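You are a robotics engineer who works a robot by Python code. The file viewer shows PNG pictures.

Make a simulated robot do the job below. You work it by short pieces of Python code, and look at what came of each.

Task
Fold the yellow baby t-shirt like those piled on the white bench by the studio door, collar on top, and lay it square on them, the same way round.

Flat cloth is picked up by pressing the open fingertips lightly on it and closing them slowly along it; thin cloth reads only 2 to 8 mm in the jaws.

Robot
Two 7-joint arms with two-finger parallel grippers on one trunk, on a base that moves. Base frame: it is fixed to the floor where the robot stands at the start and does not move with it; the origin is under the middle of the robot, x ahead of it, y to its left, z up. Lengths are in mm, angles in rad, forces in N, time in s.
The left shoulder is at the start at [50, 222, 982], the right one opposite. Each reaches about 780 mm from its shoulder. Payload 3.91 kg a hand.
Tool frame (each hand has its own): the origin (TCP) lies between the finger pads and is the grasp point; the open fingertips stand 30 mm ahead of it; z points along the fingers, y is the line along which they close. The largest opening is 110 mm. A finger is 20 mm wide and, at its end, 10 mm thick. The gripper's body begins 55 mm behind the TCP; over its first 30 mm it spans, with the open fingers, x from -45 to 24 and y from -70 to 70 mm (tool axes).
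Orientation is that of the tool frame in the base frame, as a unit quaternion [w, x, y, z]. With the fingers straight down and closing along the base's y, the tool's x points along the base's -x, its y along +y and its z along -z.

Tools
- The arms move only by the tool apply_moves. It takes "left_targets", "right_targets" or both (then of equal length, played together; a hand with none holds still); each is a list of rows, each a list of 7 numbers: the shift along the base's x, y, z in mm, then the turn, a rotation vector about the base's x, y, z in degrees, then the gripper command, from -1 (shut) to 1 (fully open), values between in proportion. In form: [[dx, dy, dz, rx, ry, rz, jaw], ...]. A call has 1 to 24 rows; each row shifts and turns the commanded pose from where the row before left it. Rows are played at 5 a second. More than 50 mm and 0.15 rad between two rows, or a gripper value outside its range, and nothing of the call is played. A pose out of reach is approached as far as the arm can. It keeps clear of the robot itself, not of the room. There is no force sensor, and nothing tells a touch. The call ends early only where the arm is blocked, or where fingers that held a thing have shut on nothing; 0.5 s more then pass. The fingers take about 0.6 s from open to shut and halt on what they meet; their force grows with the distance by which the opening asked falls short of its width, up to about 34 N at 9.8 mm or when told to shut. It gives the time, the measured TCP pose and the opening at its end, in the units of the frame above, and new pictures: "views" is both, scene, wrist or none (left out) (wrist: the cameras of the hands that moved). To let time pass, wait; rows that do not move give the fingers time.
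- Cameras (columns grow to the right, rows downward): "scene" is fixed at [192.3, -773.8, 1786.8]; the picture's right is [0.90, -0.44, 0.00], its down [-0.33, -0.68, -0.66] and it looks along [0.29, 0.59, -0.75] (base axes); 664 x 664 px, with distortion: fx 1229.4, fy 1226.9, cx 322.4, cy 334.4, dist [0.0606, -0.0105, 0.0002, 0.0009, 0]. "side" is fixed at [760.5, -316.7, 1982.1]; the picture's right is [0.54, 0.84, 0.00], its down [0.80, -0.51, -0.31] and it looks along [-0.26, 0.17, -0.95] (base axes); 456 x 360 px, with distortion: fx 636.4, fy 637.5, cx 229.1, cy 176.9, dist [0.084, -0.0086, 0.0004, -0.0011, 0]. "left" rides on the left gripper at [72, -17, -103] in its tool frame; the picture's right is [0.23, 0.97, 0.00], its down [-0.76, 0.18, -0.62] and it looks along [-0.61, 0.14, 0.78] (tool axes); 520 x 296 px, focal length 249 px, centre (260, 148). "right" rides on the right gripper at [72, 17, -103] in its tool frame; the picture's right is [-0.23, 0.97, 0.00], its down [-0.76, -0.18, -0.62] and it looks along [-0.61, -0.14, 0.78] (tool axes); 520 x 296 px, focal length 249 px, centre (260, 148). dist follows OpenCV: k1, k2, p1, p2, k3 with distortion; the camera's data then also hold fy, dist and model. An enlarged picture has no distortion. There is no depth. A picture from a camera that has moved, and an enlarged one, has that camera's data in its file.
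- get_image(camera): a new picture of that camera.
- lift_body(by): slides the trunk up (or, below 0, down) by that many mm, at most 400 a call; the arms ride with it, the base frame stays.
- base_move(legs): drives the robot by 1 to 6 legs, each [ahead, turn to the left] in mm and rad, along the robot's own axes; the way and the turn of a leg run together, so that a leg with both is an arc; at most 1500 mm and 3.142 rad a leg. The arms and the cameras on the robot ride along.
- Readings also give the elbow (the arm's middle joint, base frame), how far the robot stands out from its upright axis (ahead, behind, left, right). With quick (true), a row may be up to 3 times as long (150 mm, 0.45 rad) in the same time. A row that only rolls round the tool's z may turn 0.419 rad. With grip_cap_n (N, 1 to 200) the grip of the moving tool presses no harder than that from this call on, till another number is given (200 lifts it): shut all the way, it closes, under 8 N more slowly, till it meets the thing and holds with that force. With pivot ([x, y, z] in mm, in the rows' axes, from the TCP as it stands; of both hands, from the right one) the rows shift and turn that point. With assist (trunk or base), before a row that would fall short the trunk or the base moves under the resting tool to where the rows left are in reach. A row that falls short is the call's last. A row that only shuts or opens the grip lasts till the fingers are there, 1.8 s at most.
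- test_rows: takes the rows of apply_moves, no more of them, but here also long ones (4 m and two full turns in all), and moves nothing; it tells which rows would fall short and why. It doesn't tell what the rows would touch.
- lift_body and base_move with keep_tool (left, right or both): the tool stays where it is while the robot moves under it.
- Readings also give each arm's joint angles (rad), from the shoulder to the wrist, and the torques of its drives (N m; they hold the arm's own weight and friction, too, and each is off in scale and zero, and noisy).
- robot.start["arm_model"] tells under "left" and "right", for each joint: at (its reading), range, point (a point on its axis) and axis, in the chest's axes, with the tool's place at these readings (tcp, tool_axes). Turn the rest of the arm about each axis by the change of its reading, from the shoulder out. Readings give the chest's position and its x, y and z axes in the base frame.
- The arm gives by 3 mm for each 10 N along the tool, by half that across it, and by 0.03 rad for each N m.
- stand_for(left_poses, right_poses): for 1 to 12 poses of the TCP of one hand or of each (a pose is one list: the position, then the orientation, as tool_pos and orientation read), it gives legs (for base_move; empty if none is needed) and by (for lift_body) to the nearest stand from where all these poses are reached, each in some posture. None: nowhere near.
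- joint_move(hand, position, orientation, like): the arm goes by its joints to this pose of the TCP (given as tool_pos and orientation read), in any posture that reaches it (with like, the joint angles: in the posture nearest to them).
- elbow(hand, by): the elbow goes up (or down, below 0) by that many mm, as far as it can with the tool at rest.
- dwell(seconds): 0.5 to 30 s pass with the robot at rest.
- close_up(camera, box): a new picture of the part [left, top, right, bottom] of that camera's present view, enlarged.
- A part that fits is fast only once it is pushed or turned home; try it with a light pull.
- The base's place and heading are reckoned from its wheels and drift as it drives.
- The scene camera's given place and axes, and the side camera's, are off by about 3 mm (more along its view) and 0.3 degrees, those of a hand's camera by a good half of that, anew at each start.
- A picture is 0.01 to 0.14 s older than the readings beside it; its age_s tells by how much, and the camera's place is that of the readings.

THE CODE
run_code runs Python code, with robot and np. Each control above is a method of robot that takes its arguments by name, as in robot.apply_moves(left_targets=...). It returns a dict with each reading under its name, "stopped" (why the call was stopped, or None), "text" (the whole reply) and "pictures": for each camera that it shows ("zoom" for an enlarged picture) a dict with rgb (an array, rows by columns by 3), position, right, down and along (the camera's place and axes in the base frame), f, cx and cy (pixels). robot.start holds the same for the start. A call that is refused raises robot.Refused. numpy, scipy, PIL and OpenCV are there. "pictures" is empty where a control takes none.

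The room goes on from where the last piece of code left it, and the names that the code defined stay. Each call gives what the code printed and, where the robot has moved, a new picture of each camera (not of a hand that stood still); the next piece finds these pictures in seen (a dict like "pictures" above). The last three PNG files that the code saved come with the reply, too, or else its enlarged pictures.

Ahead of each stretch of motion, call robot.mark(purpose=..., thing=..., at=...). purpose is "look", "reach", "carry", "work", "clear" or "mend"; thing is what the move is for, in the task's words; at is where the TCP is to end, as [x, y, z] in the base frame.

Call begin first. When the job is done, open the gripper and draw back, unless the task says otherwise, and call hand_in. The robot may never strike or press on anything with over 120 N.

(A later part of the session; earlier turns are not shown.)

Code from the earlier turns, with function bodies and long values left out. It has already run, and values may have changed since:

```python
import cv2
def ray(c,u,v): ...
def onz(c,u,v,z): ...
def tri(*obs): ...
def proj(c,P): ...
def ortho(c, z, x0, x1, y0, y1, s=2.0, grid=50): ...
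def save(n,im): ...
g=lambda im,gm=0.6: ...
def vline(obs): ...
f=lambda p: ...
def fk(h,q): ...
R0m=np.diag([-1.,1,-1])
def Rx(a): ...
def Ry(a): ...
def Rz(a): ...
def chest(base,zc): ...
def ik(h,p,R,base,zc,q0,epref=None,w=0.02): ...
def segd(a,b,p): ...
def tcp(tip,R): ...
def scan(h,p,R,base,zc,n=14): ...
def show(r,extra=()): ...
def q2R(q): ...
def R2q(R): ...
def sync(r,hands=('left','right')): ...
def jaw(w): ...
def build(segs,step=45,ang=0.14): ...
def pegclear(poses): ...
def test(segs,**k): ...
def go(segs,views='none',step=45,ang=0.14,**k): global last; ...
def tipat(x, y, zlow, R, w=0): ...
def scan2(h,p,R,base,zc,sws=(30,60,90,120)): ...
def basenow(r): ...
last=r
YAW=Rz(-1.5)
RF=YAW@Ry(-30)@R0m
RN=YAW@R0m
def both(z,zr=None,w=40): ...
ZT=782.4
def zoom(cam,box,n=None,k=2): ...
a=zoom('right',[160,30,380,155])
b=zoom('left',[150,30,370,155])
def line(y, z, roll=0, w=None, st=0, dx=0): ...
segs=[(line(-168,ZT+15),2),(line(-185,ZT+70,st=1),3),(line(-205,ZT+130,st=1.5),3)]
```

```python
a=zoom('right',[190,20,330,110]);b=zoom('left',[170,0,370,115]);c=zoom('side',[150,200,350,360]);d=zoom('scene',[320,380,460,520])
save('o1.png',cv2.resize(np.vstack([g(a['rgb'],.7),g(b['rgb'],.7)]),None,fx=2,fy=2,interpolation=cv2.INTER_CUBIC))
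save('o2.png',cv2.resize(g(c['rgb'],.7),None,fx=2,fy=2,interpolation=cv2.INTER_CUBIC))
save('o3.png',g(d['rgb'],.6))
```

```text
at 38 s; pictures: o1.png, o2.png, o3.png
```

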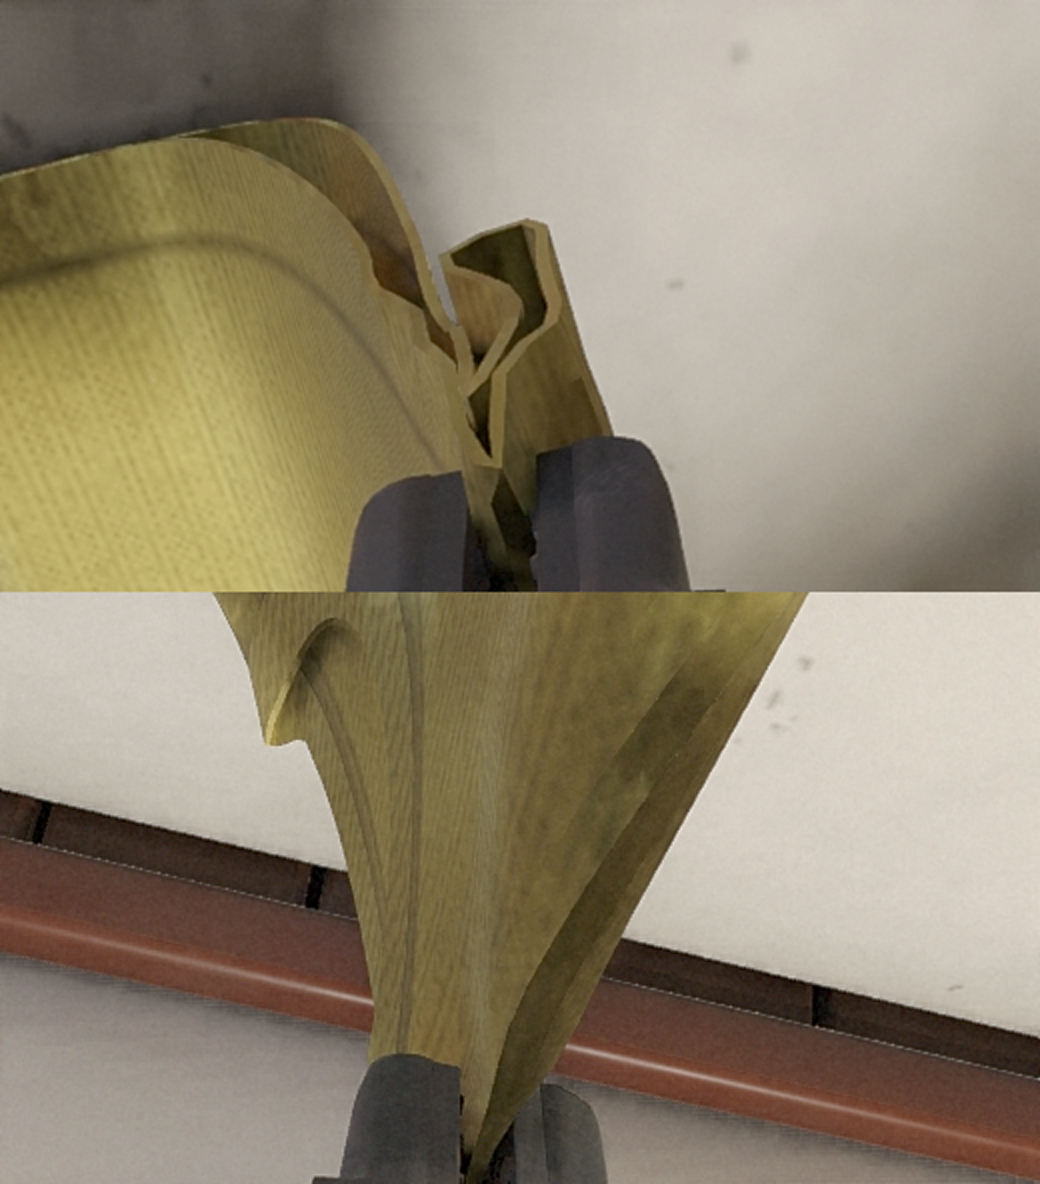

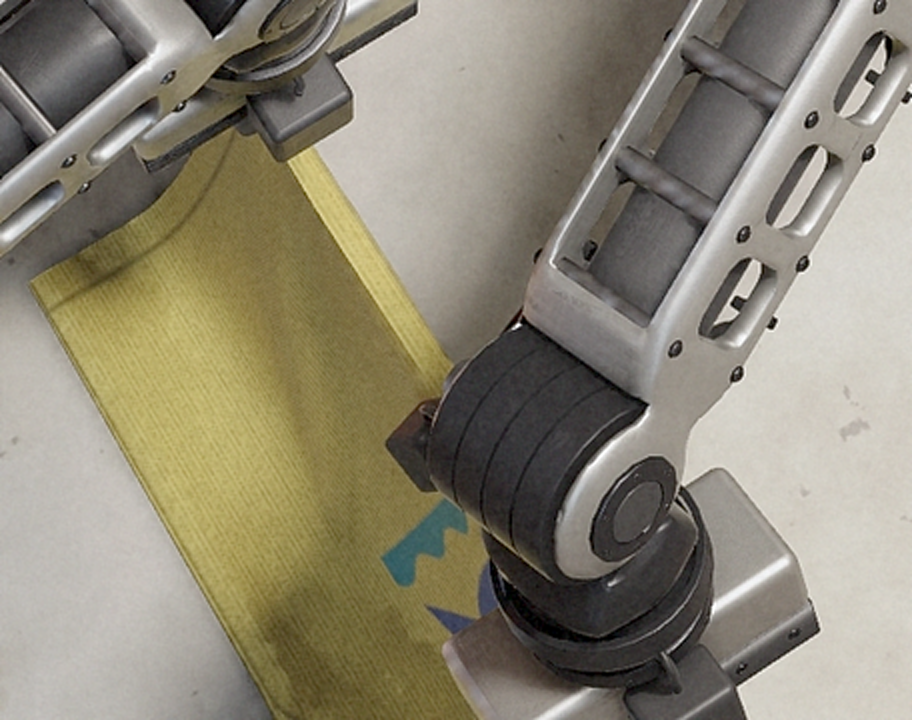

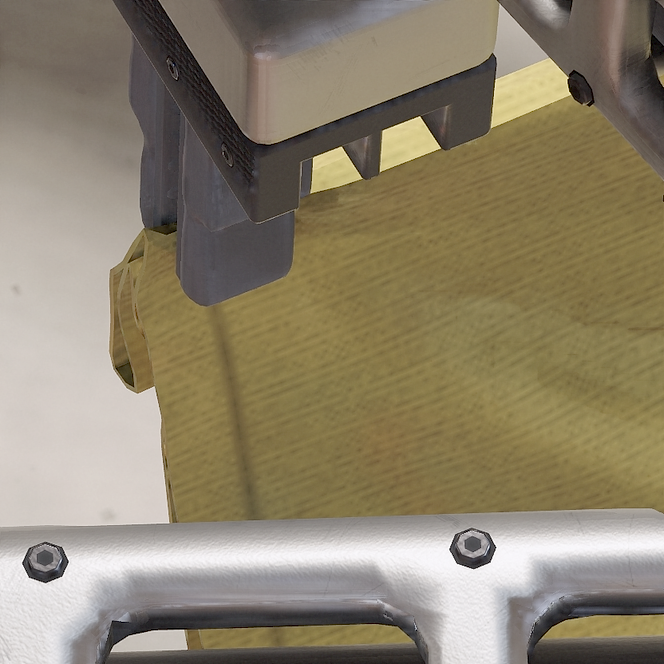

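```python
segs=[(line(-180,ZT+110,-4,st=1.5),2),(line(-150,ZT+78,-11,st=1.5),2),(line(-120,ZT+46,-18,st=1.5),2),(line(-85,ZT+20,-25,st=1.5),3),(line(-50,ZT+6,-25,st=1),3)]
rows,_,poses=build(segs);t=robot.test_rows(left_targets=rows['left'],right_targets=rows['right'])['text'];print(t,pegclear(poses['left']))
assert t.startswith('every')
go(segs,views='both')
a=zoom('right',[130,0,390,150]);b=zoom('left',[130,0,390,150]);c=zoom('side',[150,170,400,360])
save('o1.png',cv2.resize(np.vstack([g(a['rgb'],.7),g(b['rgb'],.7)]),None,fx=2,fy=2,interpolation=cv2.INTER_CUBIC))
save('o2.png',cv2.resize(g(c['rgb'],.7),None,fx=2,fy=2,interpolation=cv2.INTER_CUBIC))
```

```text
every row is in reach 19
t 40.6 stopped None
  left [791.5, -46.5, 822.2] err [-0.8  1.1  0.4] rot [-0.1  0.2 -0. ] w 4.0 elbow [549.0, 225.0, 1118.0] tq [9.04, 0.21, 4.11, -1.11, -0.09, -0.45, -0.01]
  right [511.2, -36.8, 821.3] err [-0.1  0.5  0.4] rot [-0.1  0.   0.1] w 4.5 elbow [541.0, -235.0, 1064.0] tq [10.32, -1.24, 5.98, 0.46, 0.11, 0.21, -0.03]
at 41 s; pictures: scene, right, left, side, o1.png, o2.png
```

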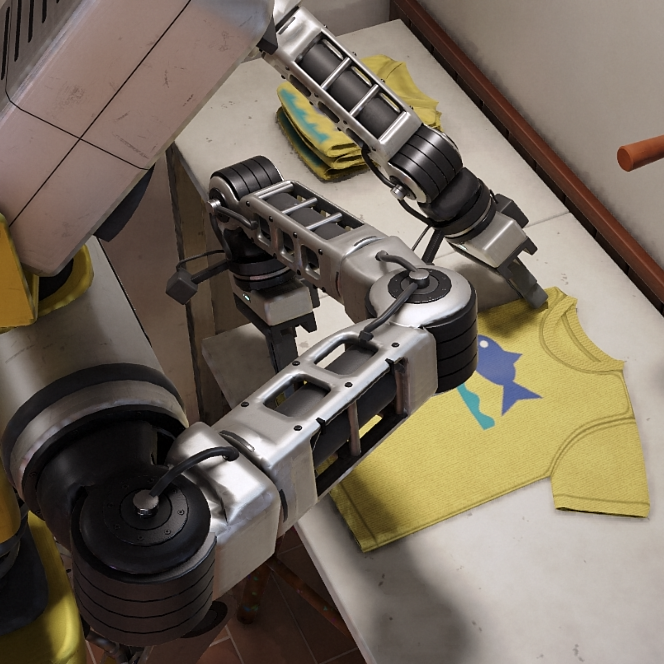

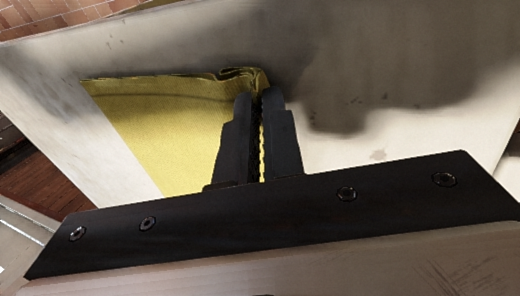

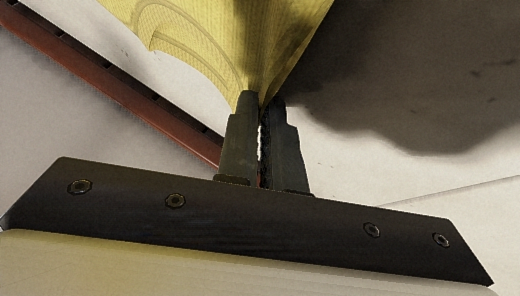

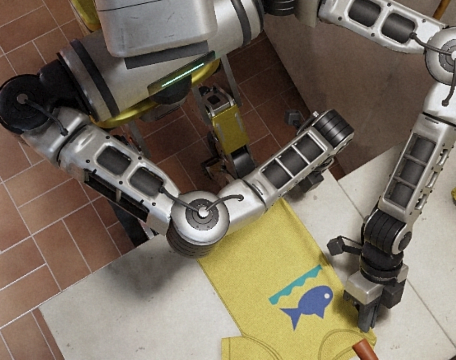

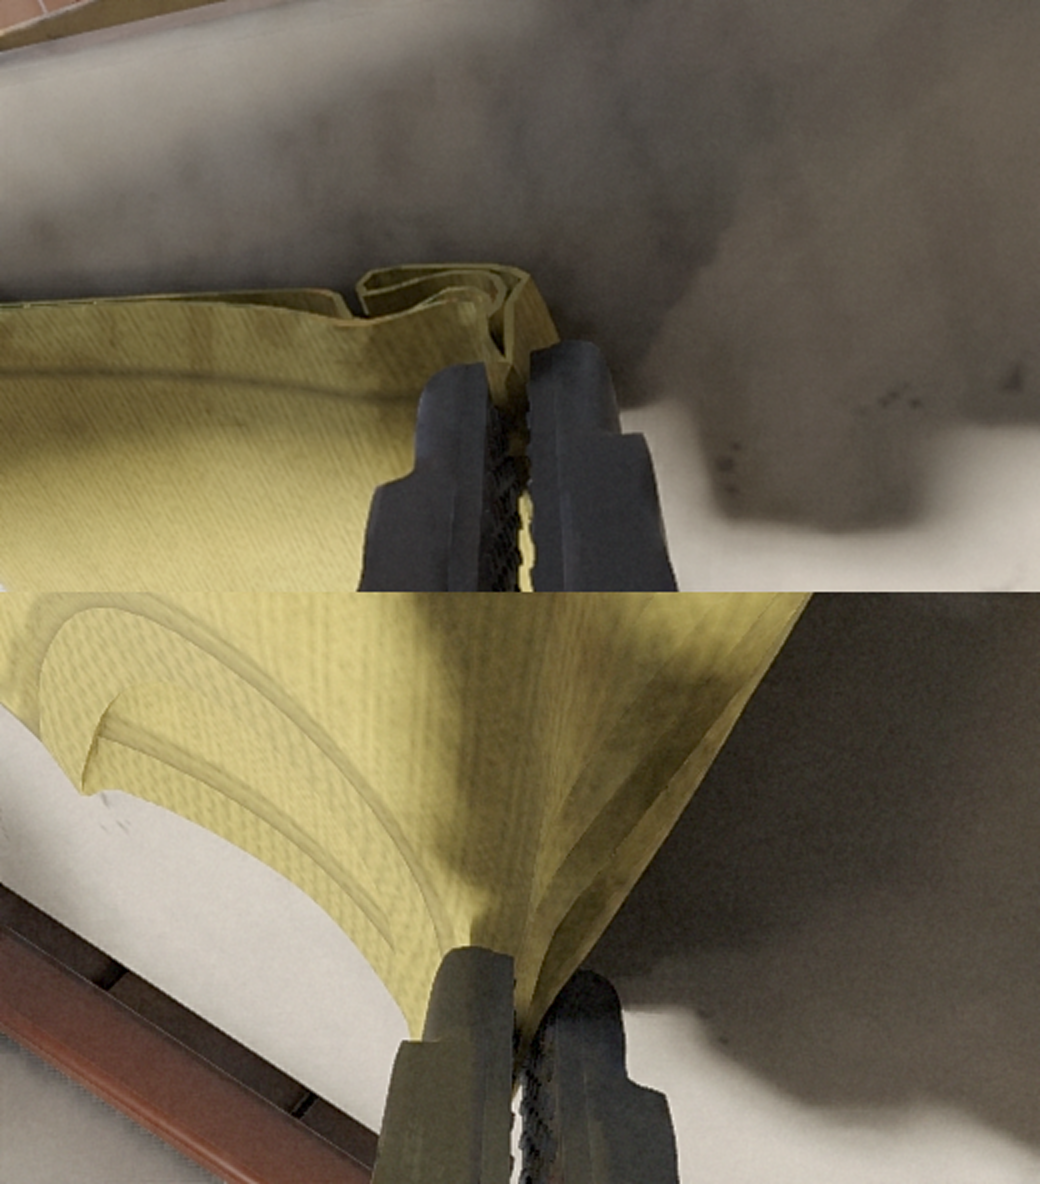

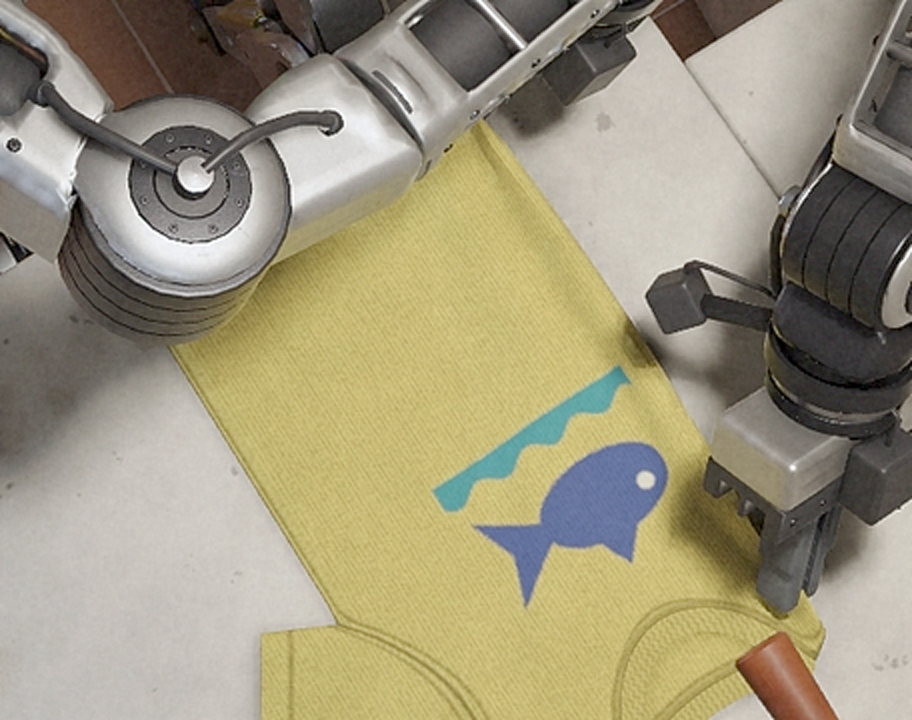

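```python
segs=[(line(-48,ZT+7,-25,w=26),2),(line(-46,ZT+9,-25,w=32),1),(line(-36,ZT+42,-22,w=40),2)]
segs2=[(line(-90,ZT+55,-10,w=44),2),(line(-180,ZT+35,0,w=44),3)]
test(segs+segs2)
robot.mark(purpose='clear',thing='left fold of the t-shirt',at=line(-36,ZT+42,-22,w=40)['right'][0].round().tolist())
go(segs,views='both')
Q1=last['pictures']
robot.mark(purpose='reach',thing='right side of the t-shirt',at=line(-180,ZT,0,w=44)['right'][0].round().tolist())
go(segs2,views='both')
Q2=last['pictures']
save('o1.png',np.hstack([ortho(Q1['scene'],780,460,900,-360,20,1.8,grid=20),ortho(Q1['side'],780,460,900,-360,20,1.8,grid=20)]))
save('o2.png',np.hstack([ortho(Q2['left'],783,720,900,-320,0,2.4,grid=20),ortho(Q2['right'],783,460,640,-320,0,2.4,grid=20)]))
```

```text
rows 10 peg {'left': 44, 'right': 238}
every row is in reach
t 42.4 stopped None
  left [789.9, -33.9, 863.9] err [-1.4  1.  -0.5] rot [-0.2 -0.2  0.1] w 40.0 elbow [541.0, 233.0, 1151.0] tq [8.41, -0.13, 4.27, -1.72, -0.03, -0.5, -0.11]
  right [512.3, -25.3, 863.9] err [ 0.  -0.5  0.4] rot [0.1 0.1 0.1] w 40.2 elbow [544.0, -238.0, 1086.0] tq [10.58, -1.27, 5.74, -0.34, 0.13, 0.33, -0.01]
t 44.0 stopped None
  left [790.3, -187.9, 848.2] err [-0.7  0.7 -0.2] rot [-0.1  0.2  0.1] w 43.0 elbow [574.0, 46.0, 1137.0] tq [9.94, 1.79, 2.98, -2.58, -0.26, -0.21, 0.03]
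  right [511.6, -179.9, 847.5] err [-0.4  0.1  0.1] rot [ 0.1 -0.   0.2] w 44.2 elbow [543.0, -465.0, 1074.0] tq [11.33, -0.99, 5.57, 0.6, 0.12, 0.0, -0.07]
Traceback (most recent call last):
  File "code21", line 10, in <module>
    save('o1.png',np.hstack([ortho(Q1['scene'],780,460,900,-360,20,1.8,grid=20),ortho(Q1['side'],780,460,900,-360,20,1.8,grid=20)]))
                                                                                      ~~^^^^^^^^
KeyError: 'side'
at 44 s; pictures: scene, right, left, side
```

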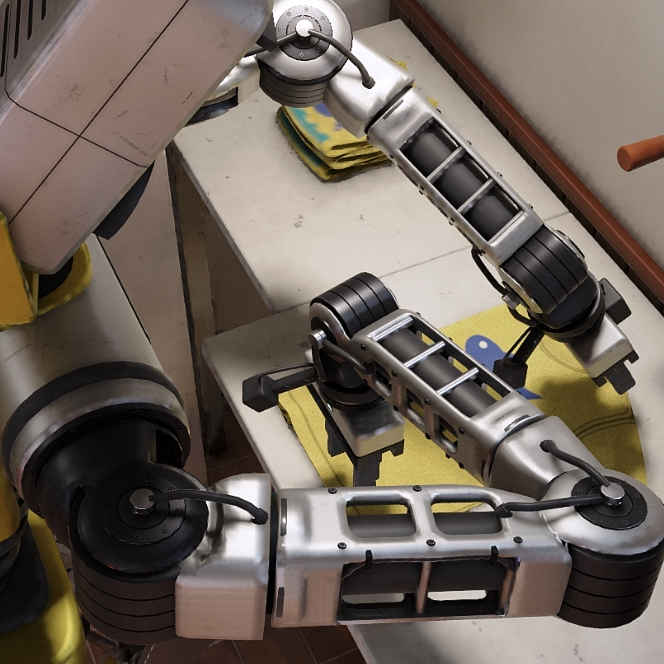

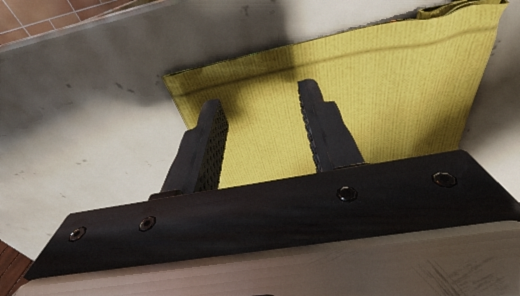

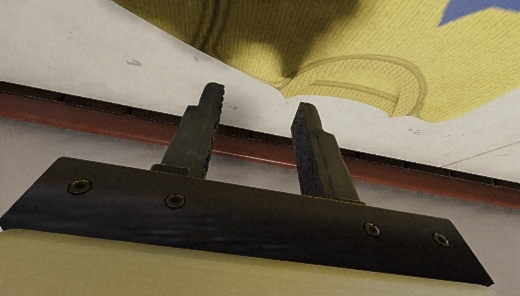

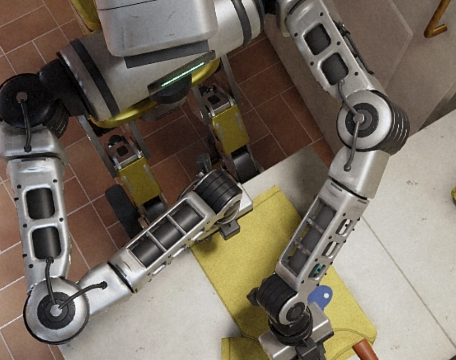

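```python
save('o1.png',np.hstack([ortho(Q1['scene'],780,460,900,-360,20,1.8,grid=20),ortho(seen['side'],782,460,900,-360,20,1.8,grid=20)]))
save('o2.png',np.hstack([ortho(Q2['left'],784,720,900,-320,0,2.4,grid=20),ortho(Q2['right'],784,460,640,-320,0,2.4,grid=20)]))
a=zoom('right',[380,0,520,80]);save('o3.png',np.vstack([cv2.resize(g(a['rgb'],.7),None,fx=2,fy=2,interpolation=cv2.INTER_CUBIC),cv2.resize(g(Q1['right']['rgb'],.7),None,fx=2,fy=2,interpolation=cv2.INTER_CUBIC)]))
```

```text
at 44 s; pictures: o1.png, o2.png, o3.png
```

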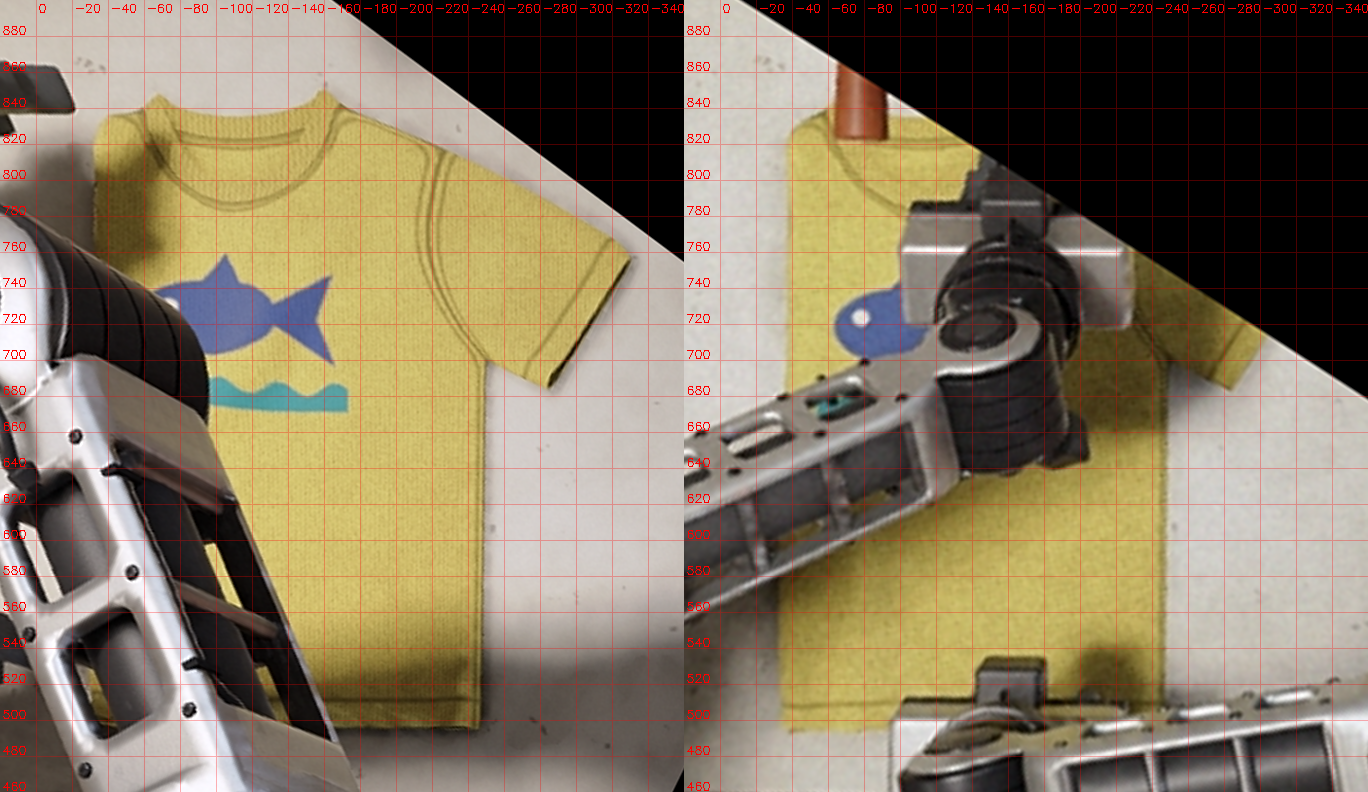

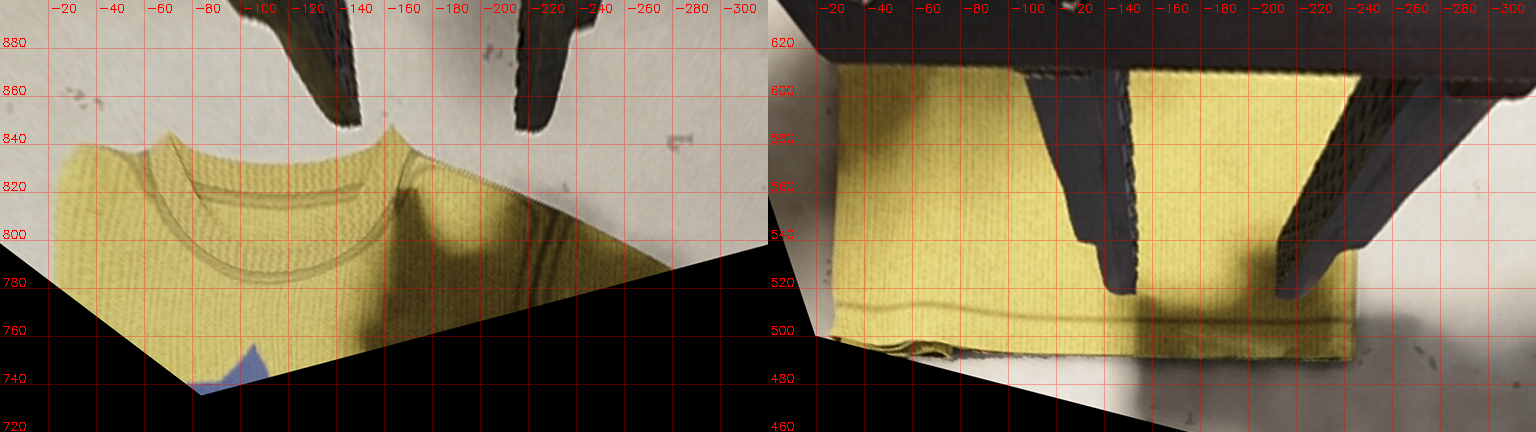

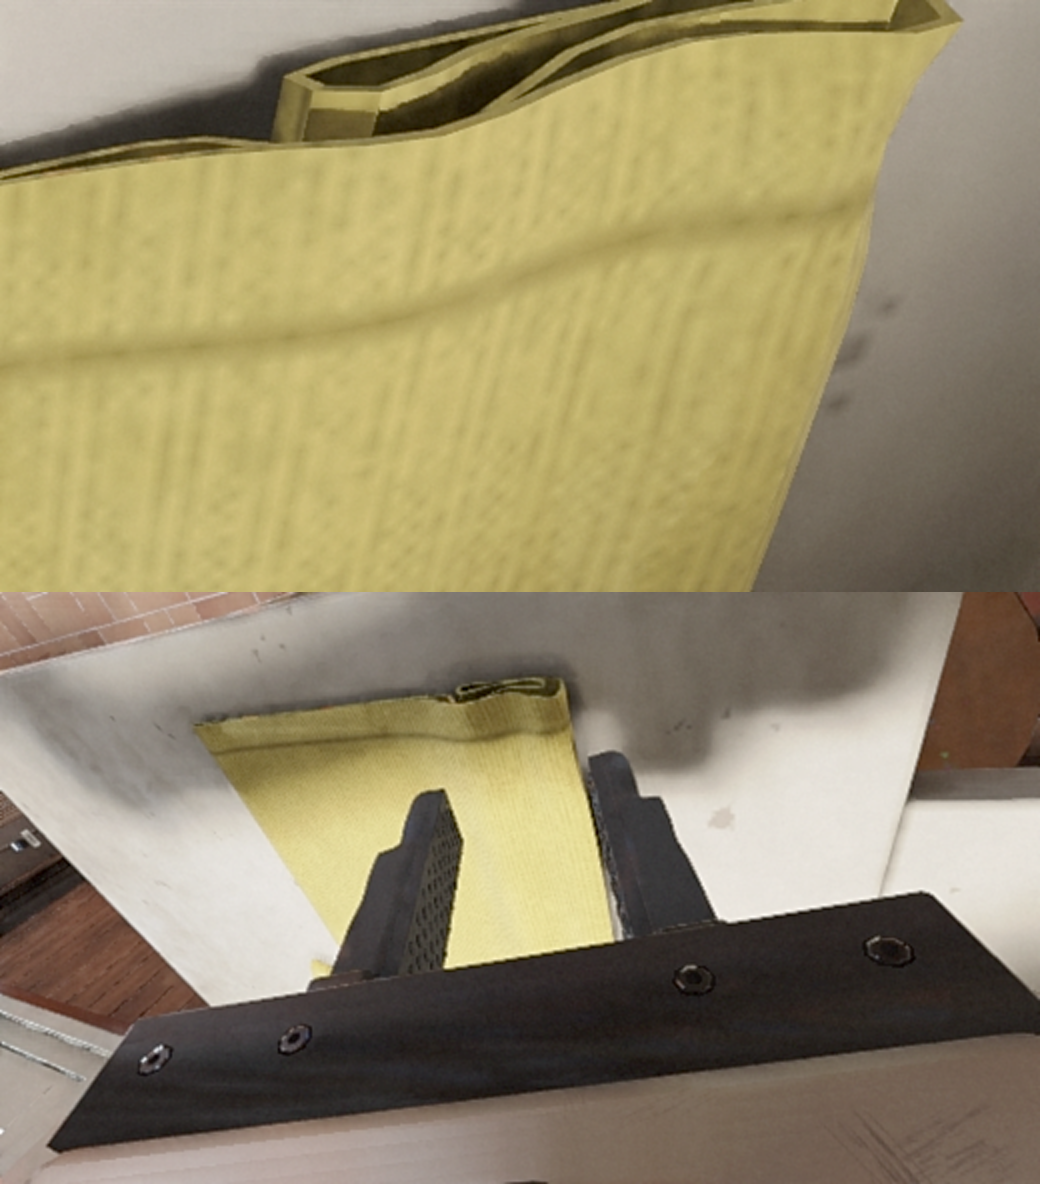

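```python
def line(y,z,roll=0,w=None,st=0):
    A=YAW@Rx(roll)@YAW.T
    ww=w if w else 5
    return {'left':(tipat(803+st,y-7,z,A@RF,ww),A@RF,w),'right':(tipat(510-st,y,z,A@RN,ww),A@RN,w)}
down=[(line(-182,ZT+8,w=44),1),(line(-182,ZT-3,w=44),2)]
pinch=[(line(-166,ZT-3,w=12),9),(line(-162.5,ZT-3,w=0),2),({},1)]
up=[(line(-155,ZT+14),2),(line(-105,ZT+66,st=1),3),(line(-42,ZT+124,st=1.5),4)]
lay=[(line(-66,ZT+104,4,st=1.5),2),(line(-95,ZT+74,10,st=1.5),2),(line(-124,ZT+44,15,st=1.5),2),(line(-148,ZT+20,20,st=1.5),2),(line(-168,ZT+6,20,st=1),2)]
test(down+up+lay)
go(down)
robot.mark(purpose='work',thing='right side of the t-shirt, pinch and fold under',at=line(-168,ZT+6,20)['right'][0].round().tolist())
go(pinch,views='wrist')
a=zoom('right',[160,30,380,155]);b=zoom('left',[150,30,370,155])
save('o1.png',cv2.resize(np.vstack([g(a['rgb'],.7),g(b['rgb'],.7)]),None,fx=2,fy=2,interpolation=cv2.INTER_CUBIC))
```

```text
rows 22 peg {'left': 27, 'right': 240}
every row is in reach
t 44.9 stopped None
  left [787.7, -187.8, 813.2] err [-0.3  0.8  2.8] rot [-0.1 -0.2  0.1] w 43.2 elbow [575.0, 39.0, 1115.0] tq [7.8, -0.04, 2.57, -1.78, 0.02, -0.3, 0.02]
  right [509.8, -181.8, 812.7] err [-0.2  0.2  3.3] rot [-0.  -0.1  0.2] w 44.2 elbow [540.0, -464.1, 1055.0] tq [8.13, -1.41, 3.53, 0.45, -0.11, -0.53, 0.04]
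t 47.7 stopped None
  left [787.2, -169.7, 813.2] err [-0.8 -0.6  2.8] rot [-0.  -0.2 -0.2] w 3.8 elbow [577.0, 53.0, 1125.0] tq [8.0, 2.08, 1.71, -1.59, 0.07, 0.26, -0.03]
  right [510.3, -163.0, 812.7] err [ 0.3 -0.5  3.3] rot [ 0.1 -0.1  0.1] w 3.5 elbow [547.0, -445.0, 1052.0] tq [8.68, -1.34, 3.88, 0.88, 0.0, -0.65, -0.01]
at 48 s; pictures: scene, right, left, side, o1.png
```

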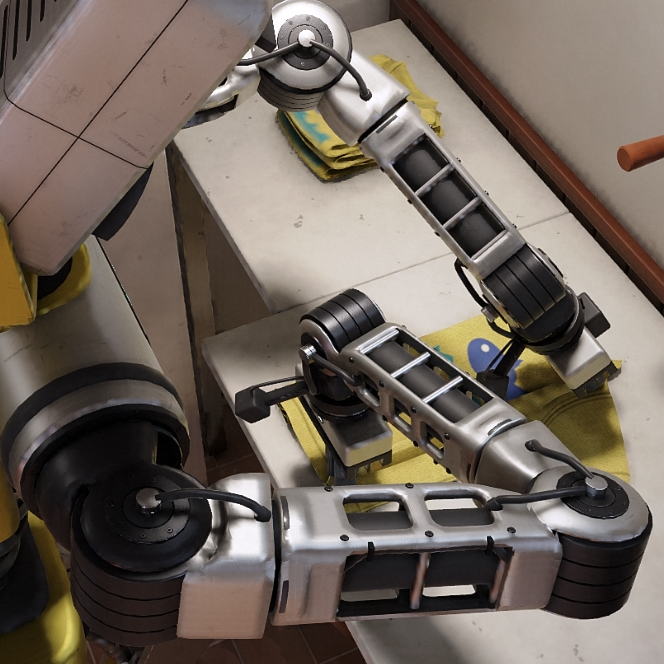

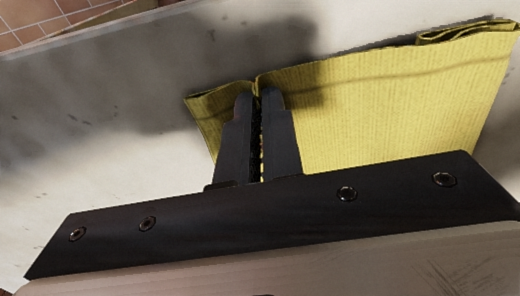

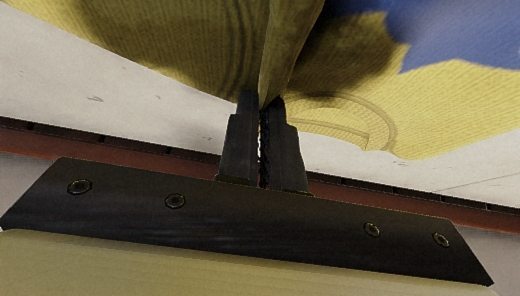

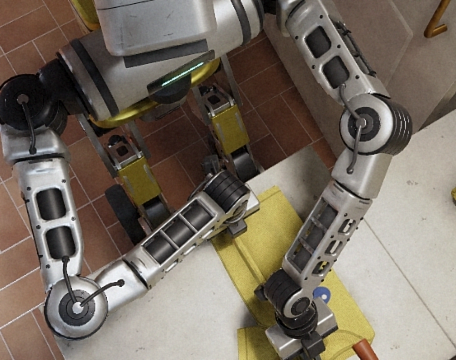

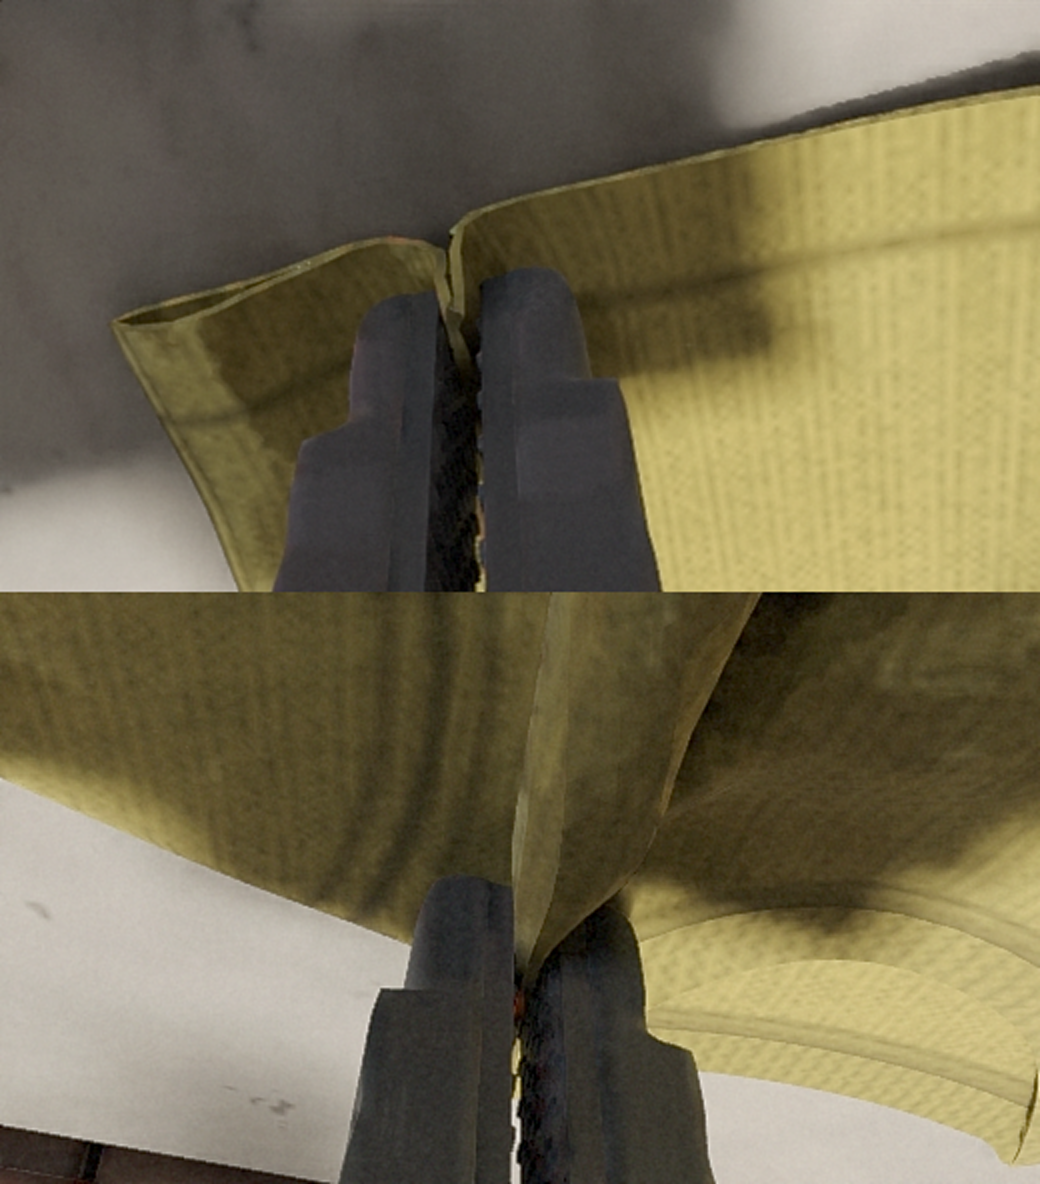

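```python
go(up,views='both')
a=zoom('right',[170,0,370,115]);b=zoom('left',[150,0,410,150]);c=zoom('scene',[250,250,664,560])
save('o1.png',cv2.resize(np.vstack([g(a['rgb'],.7),g(b['rgb'],.7)]),None,fx=2,fy=2,interpolation=cv2.INTER_CUBIC))
save('o2.png',cv2.resize(g(c['rgb'],.7),None,fx=1.5,fy=1.5,interpolation=cv2.INTER_CUBIC))
c=zoom('side',[180,170,400,360]);save('o3.png',cv2.resize(g(c['rgb'],.7),None,fx=2,fy=2,interpolation=cv2.INTER_CUBIC))
```

```text
t 49.9 stopped None
  left [788.4, -47.0, 937.7] err [-1.1  1.6  0.3] rot [ 0.1  0.1 -0.1] w 3.8 elbow [546.0, 179.0, 1211.0] tq [9.14, 0.87, 3.39, -2.61, -0.33, -0.08, -0.05]
  right [508.6, -41.7, 936.8] err [0.1 0.3 0.4] rot [0.2 0.1 0.1] w 3.5 elbow [565.0, -325.0, 1113.0] tq [11.05, -0.7, 6.59, 0.11, 0.09, -0.24, 0.02]
at 51 s; pictures: scene, right, left, side, o1.png, o2.png, o3.png
```

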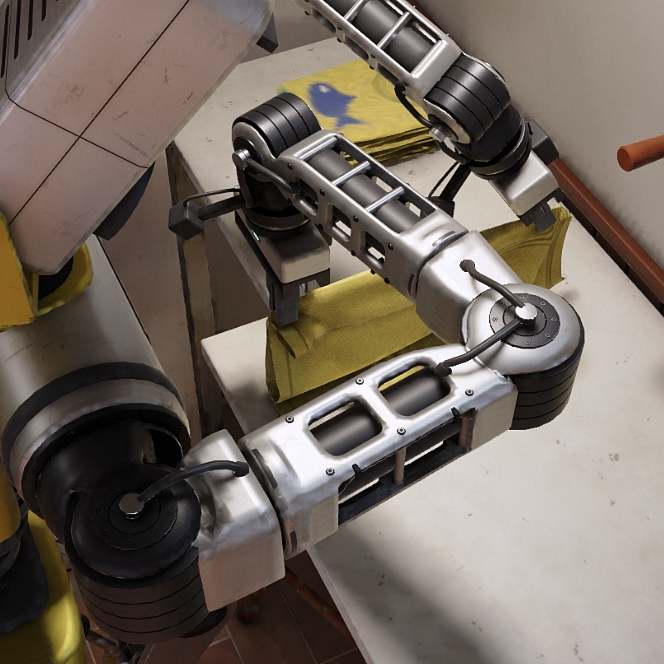

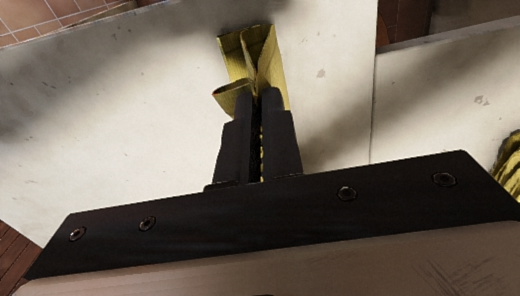

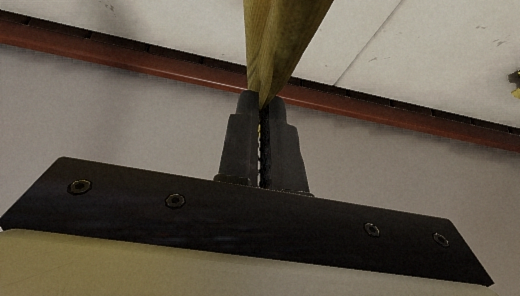

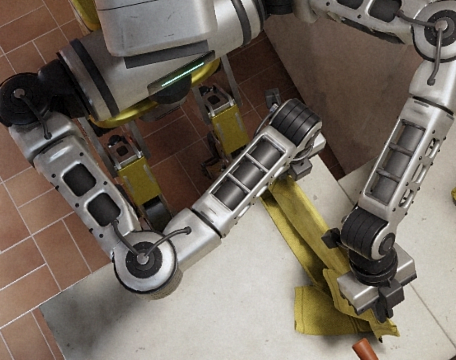

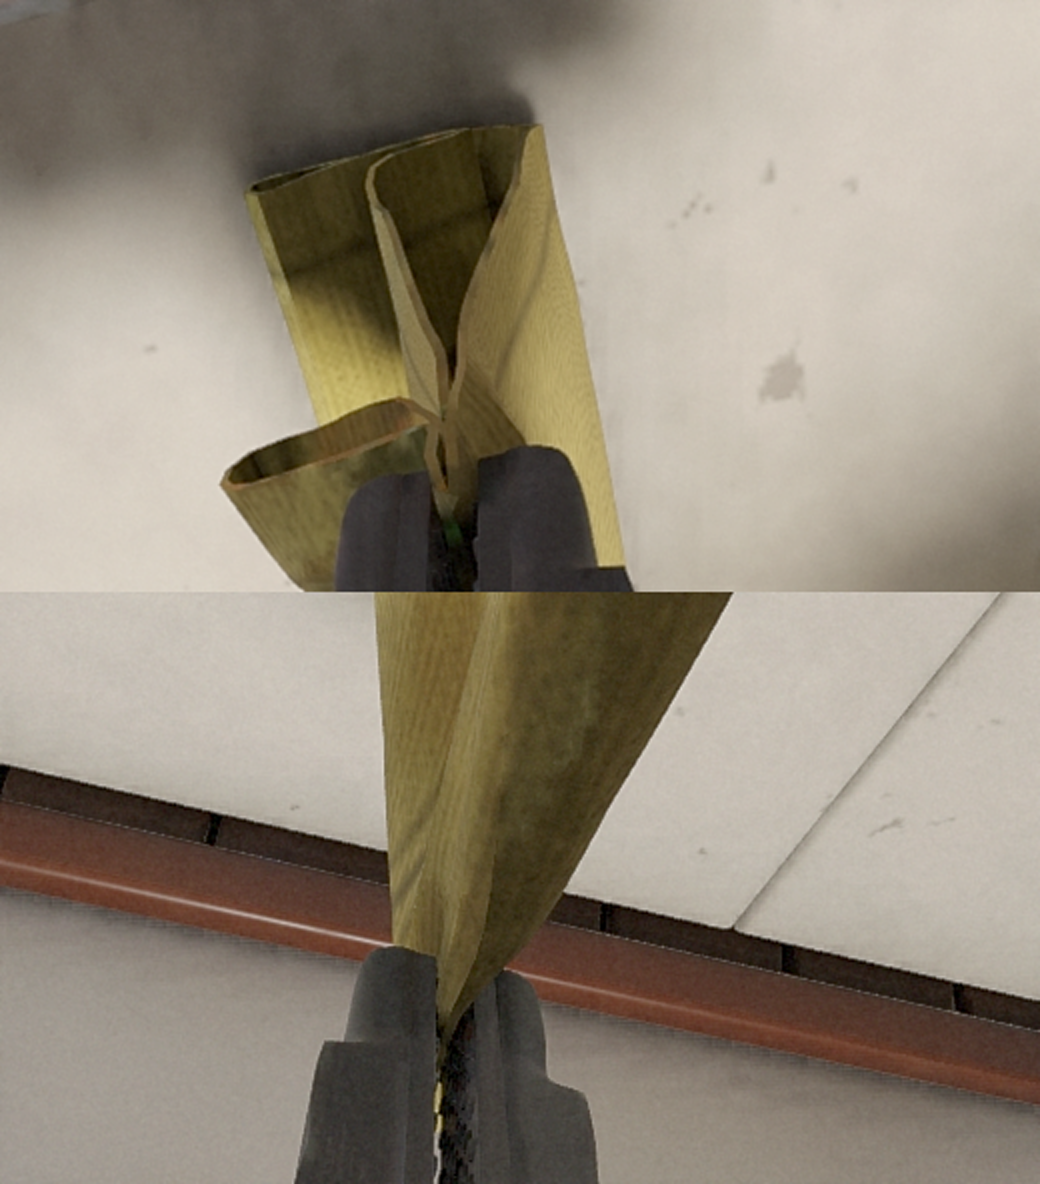

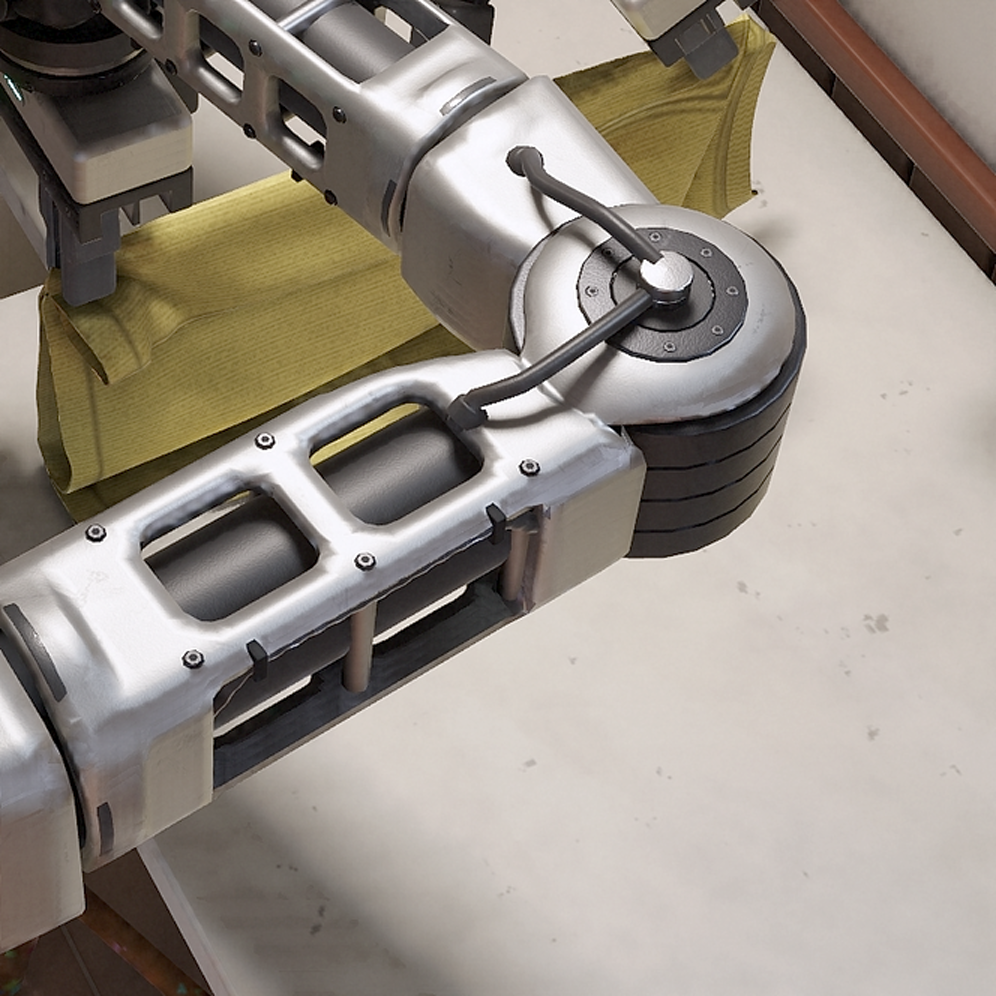

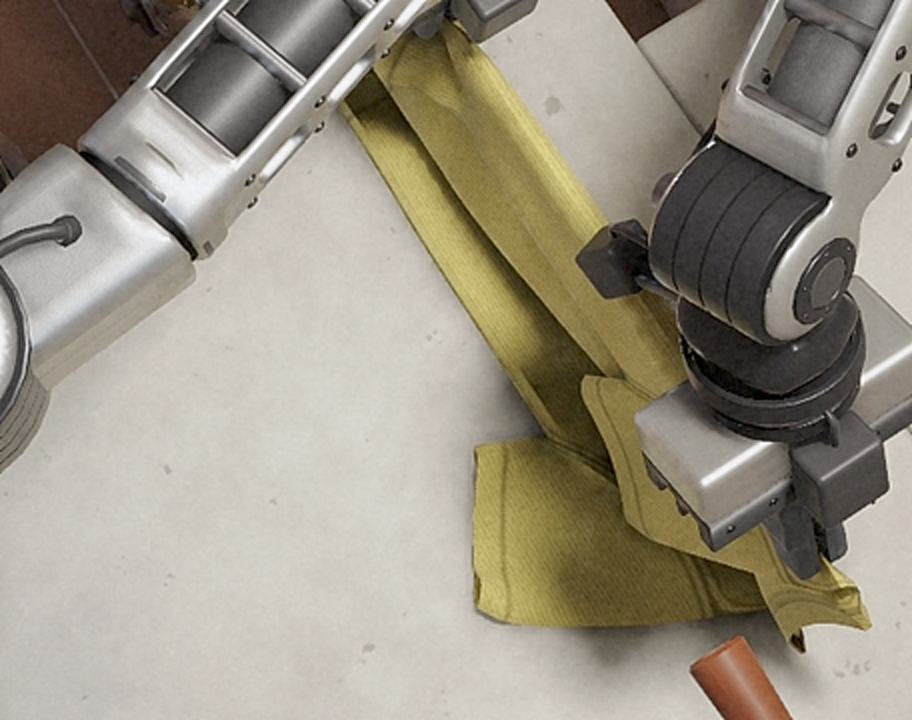

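```python
zs=zoom('scene',[240,290,360,410]);save('o1.png',g(zs['rgb'],.6))
zz=zoom('scene',[250,250,664,560]);zside=c
print('corner',tri((a,112,243),(zz,108/1.5,385/1.5)))
print('kink',tri((a,205,200),(zz,55/1.5,305/1.5)))
print('left flap edge',onz(a,124,95,784),'foot',onz(a,270,63,788))
for nm,u,v in(('B',585,377),('A',628,522),('Ltip',478,612),('LB',476,445)):
    print(nm,[onz(zside,u/2,v/2,z).round() for z in(784,800,830)])
```

```text
corner (array([507.2, -75.4, 875.6]), [0.3, 0.3])
kink (array([496.7, -43.9, 895. ]), [2.2, 2.2])
left flap edge [490.75248817 -78.30812198 784.        ] foot [492.90541151 -22.68762685 788.        ]
B [array([682., -54., 784.]), array([683., -58., 800.]), array([685., -64., 830.])]
A [array([751., -78., 784.]), array([751., -81., 800.]), array([752., -87., 830.])]
Ltip [array([ 747., -163.,  784.]), array([ 747., -165.,  800.]), array([ 747., -169.,  830.])]
LB [array([ 681., -119.,  784.]), array([ 682., -121.,  800.]), array([ 684., -126.,  830.])]
at 51 s; pictures: o1.png
```

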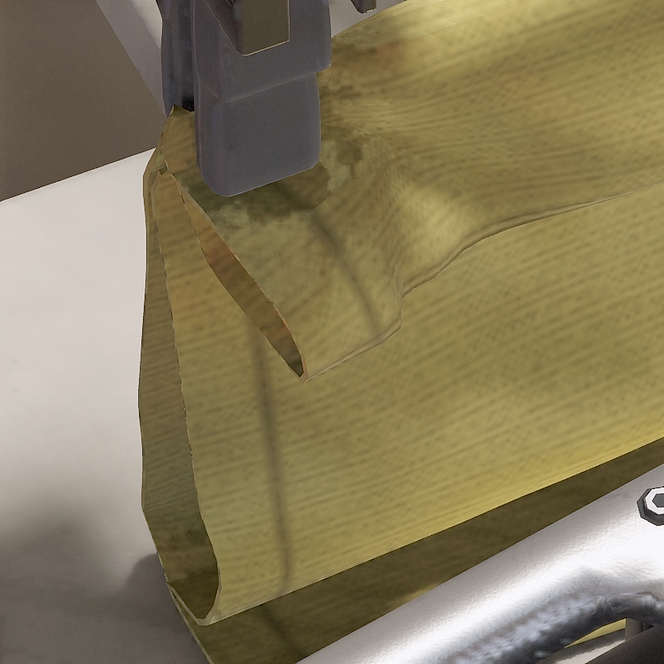

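```python
def line2(y,z,rl,rr,w=None,st=0,dyl=0):
    a=line(y+dyl,z,rl,w,st);b=line(y,z,rr,w,st);return {'left':a['left'],'right':b['right']}
s1=[(line2(-36,ZT+119,38,42,st=2),6)]
for rl in (20,25,30):
    lay=[(line2(-66,ZT+98,38,42,st=2),2),(line2(-95,ZT+70,35,42,st=2),2),(line2(-124,ZT+42,rl+5,42,st=2),2),(line2(-148,ZT+20,rl,40,st=2),2),(line2(-170,ZT+6,rl,35,st=1),2)]
    test(s1+lay)
go(s1,views='both')
a=zoom('right',[130,0,390,150]);zside=zoom('side',[180,170,400,360]);zz=zoom('scene',[250,200,664,510])
save('o1.png',cv2.resize(g(a['rgb'],.7),None,fx=2,fy=2,interpolation=cv2.INTER_CUBIC))
save('o2.png',cv2.resize(g(zz['rgb'],.7),None,fx=1.5,fy=1.5,interpolation=cv2.INTER_CUBIC))
save('o3.png',cv2.resize(g(zside['rgb'],.7),None,fx=2,fy=2,interpolation=cv2.INTER_CUBIC))
```

```text
rows 16 peg {'left': 27, 'right': 245}
every row is in reach
rows 16 peg {'left': 27, 'right': 245}
every row is in reach
rows 16 peg {'left': 27, 'right': 245}
every row is in reach
t 52.6 stopped None
  left [788.3, -57.7, 933.5] err [-1.3  0.9 -0. ] rot [ 0.1 -0.1 -0. ] w 3.5 elbow [564.0, 67.0, 1195.0] tq [9.39, 1.67, 2.34, -3.05, -0.35, 0.49, -0.09]
  right [508.1, -54.9, 932.0] err [ 0.6  1.2 -0.1] rot [ 0.1 -0.3 -0.1] w 3.5 elbow [533.0, -466.0, 1025.0] tq [11.0, -1.23, 5.96, 1.73, -0.06, -0.76, 0.07]
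at 53 s; pictures: scene, right, left, side, o1.png, o2.png, o3.png
```

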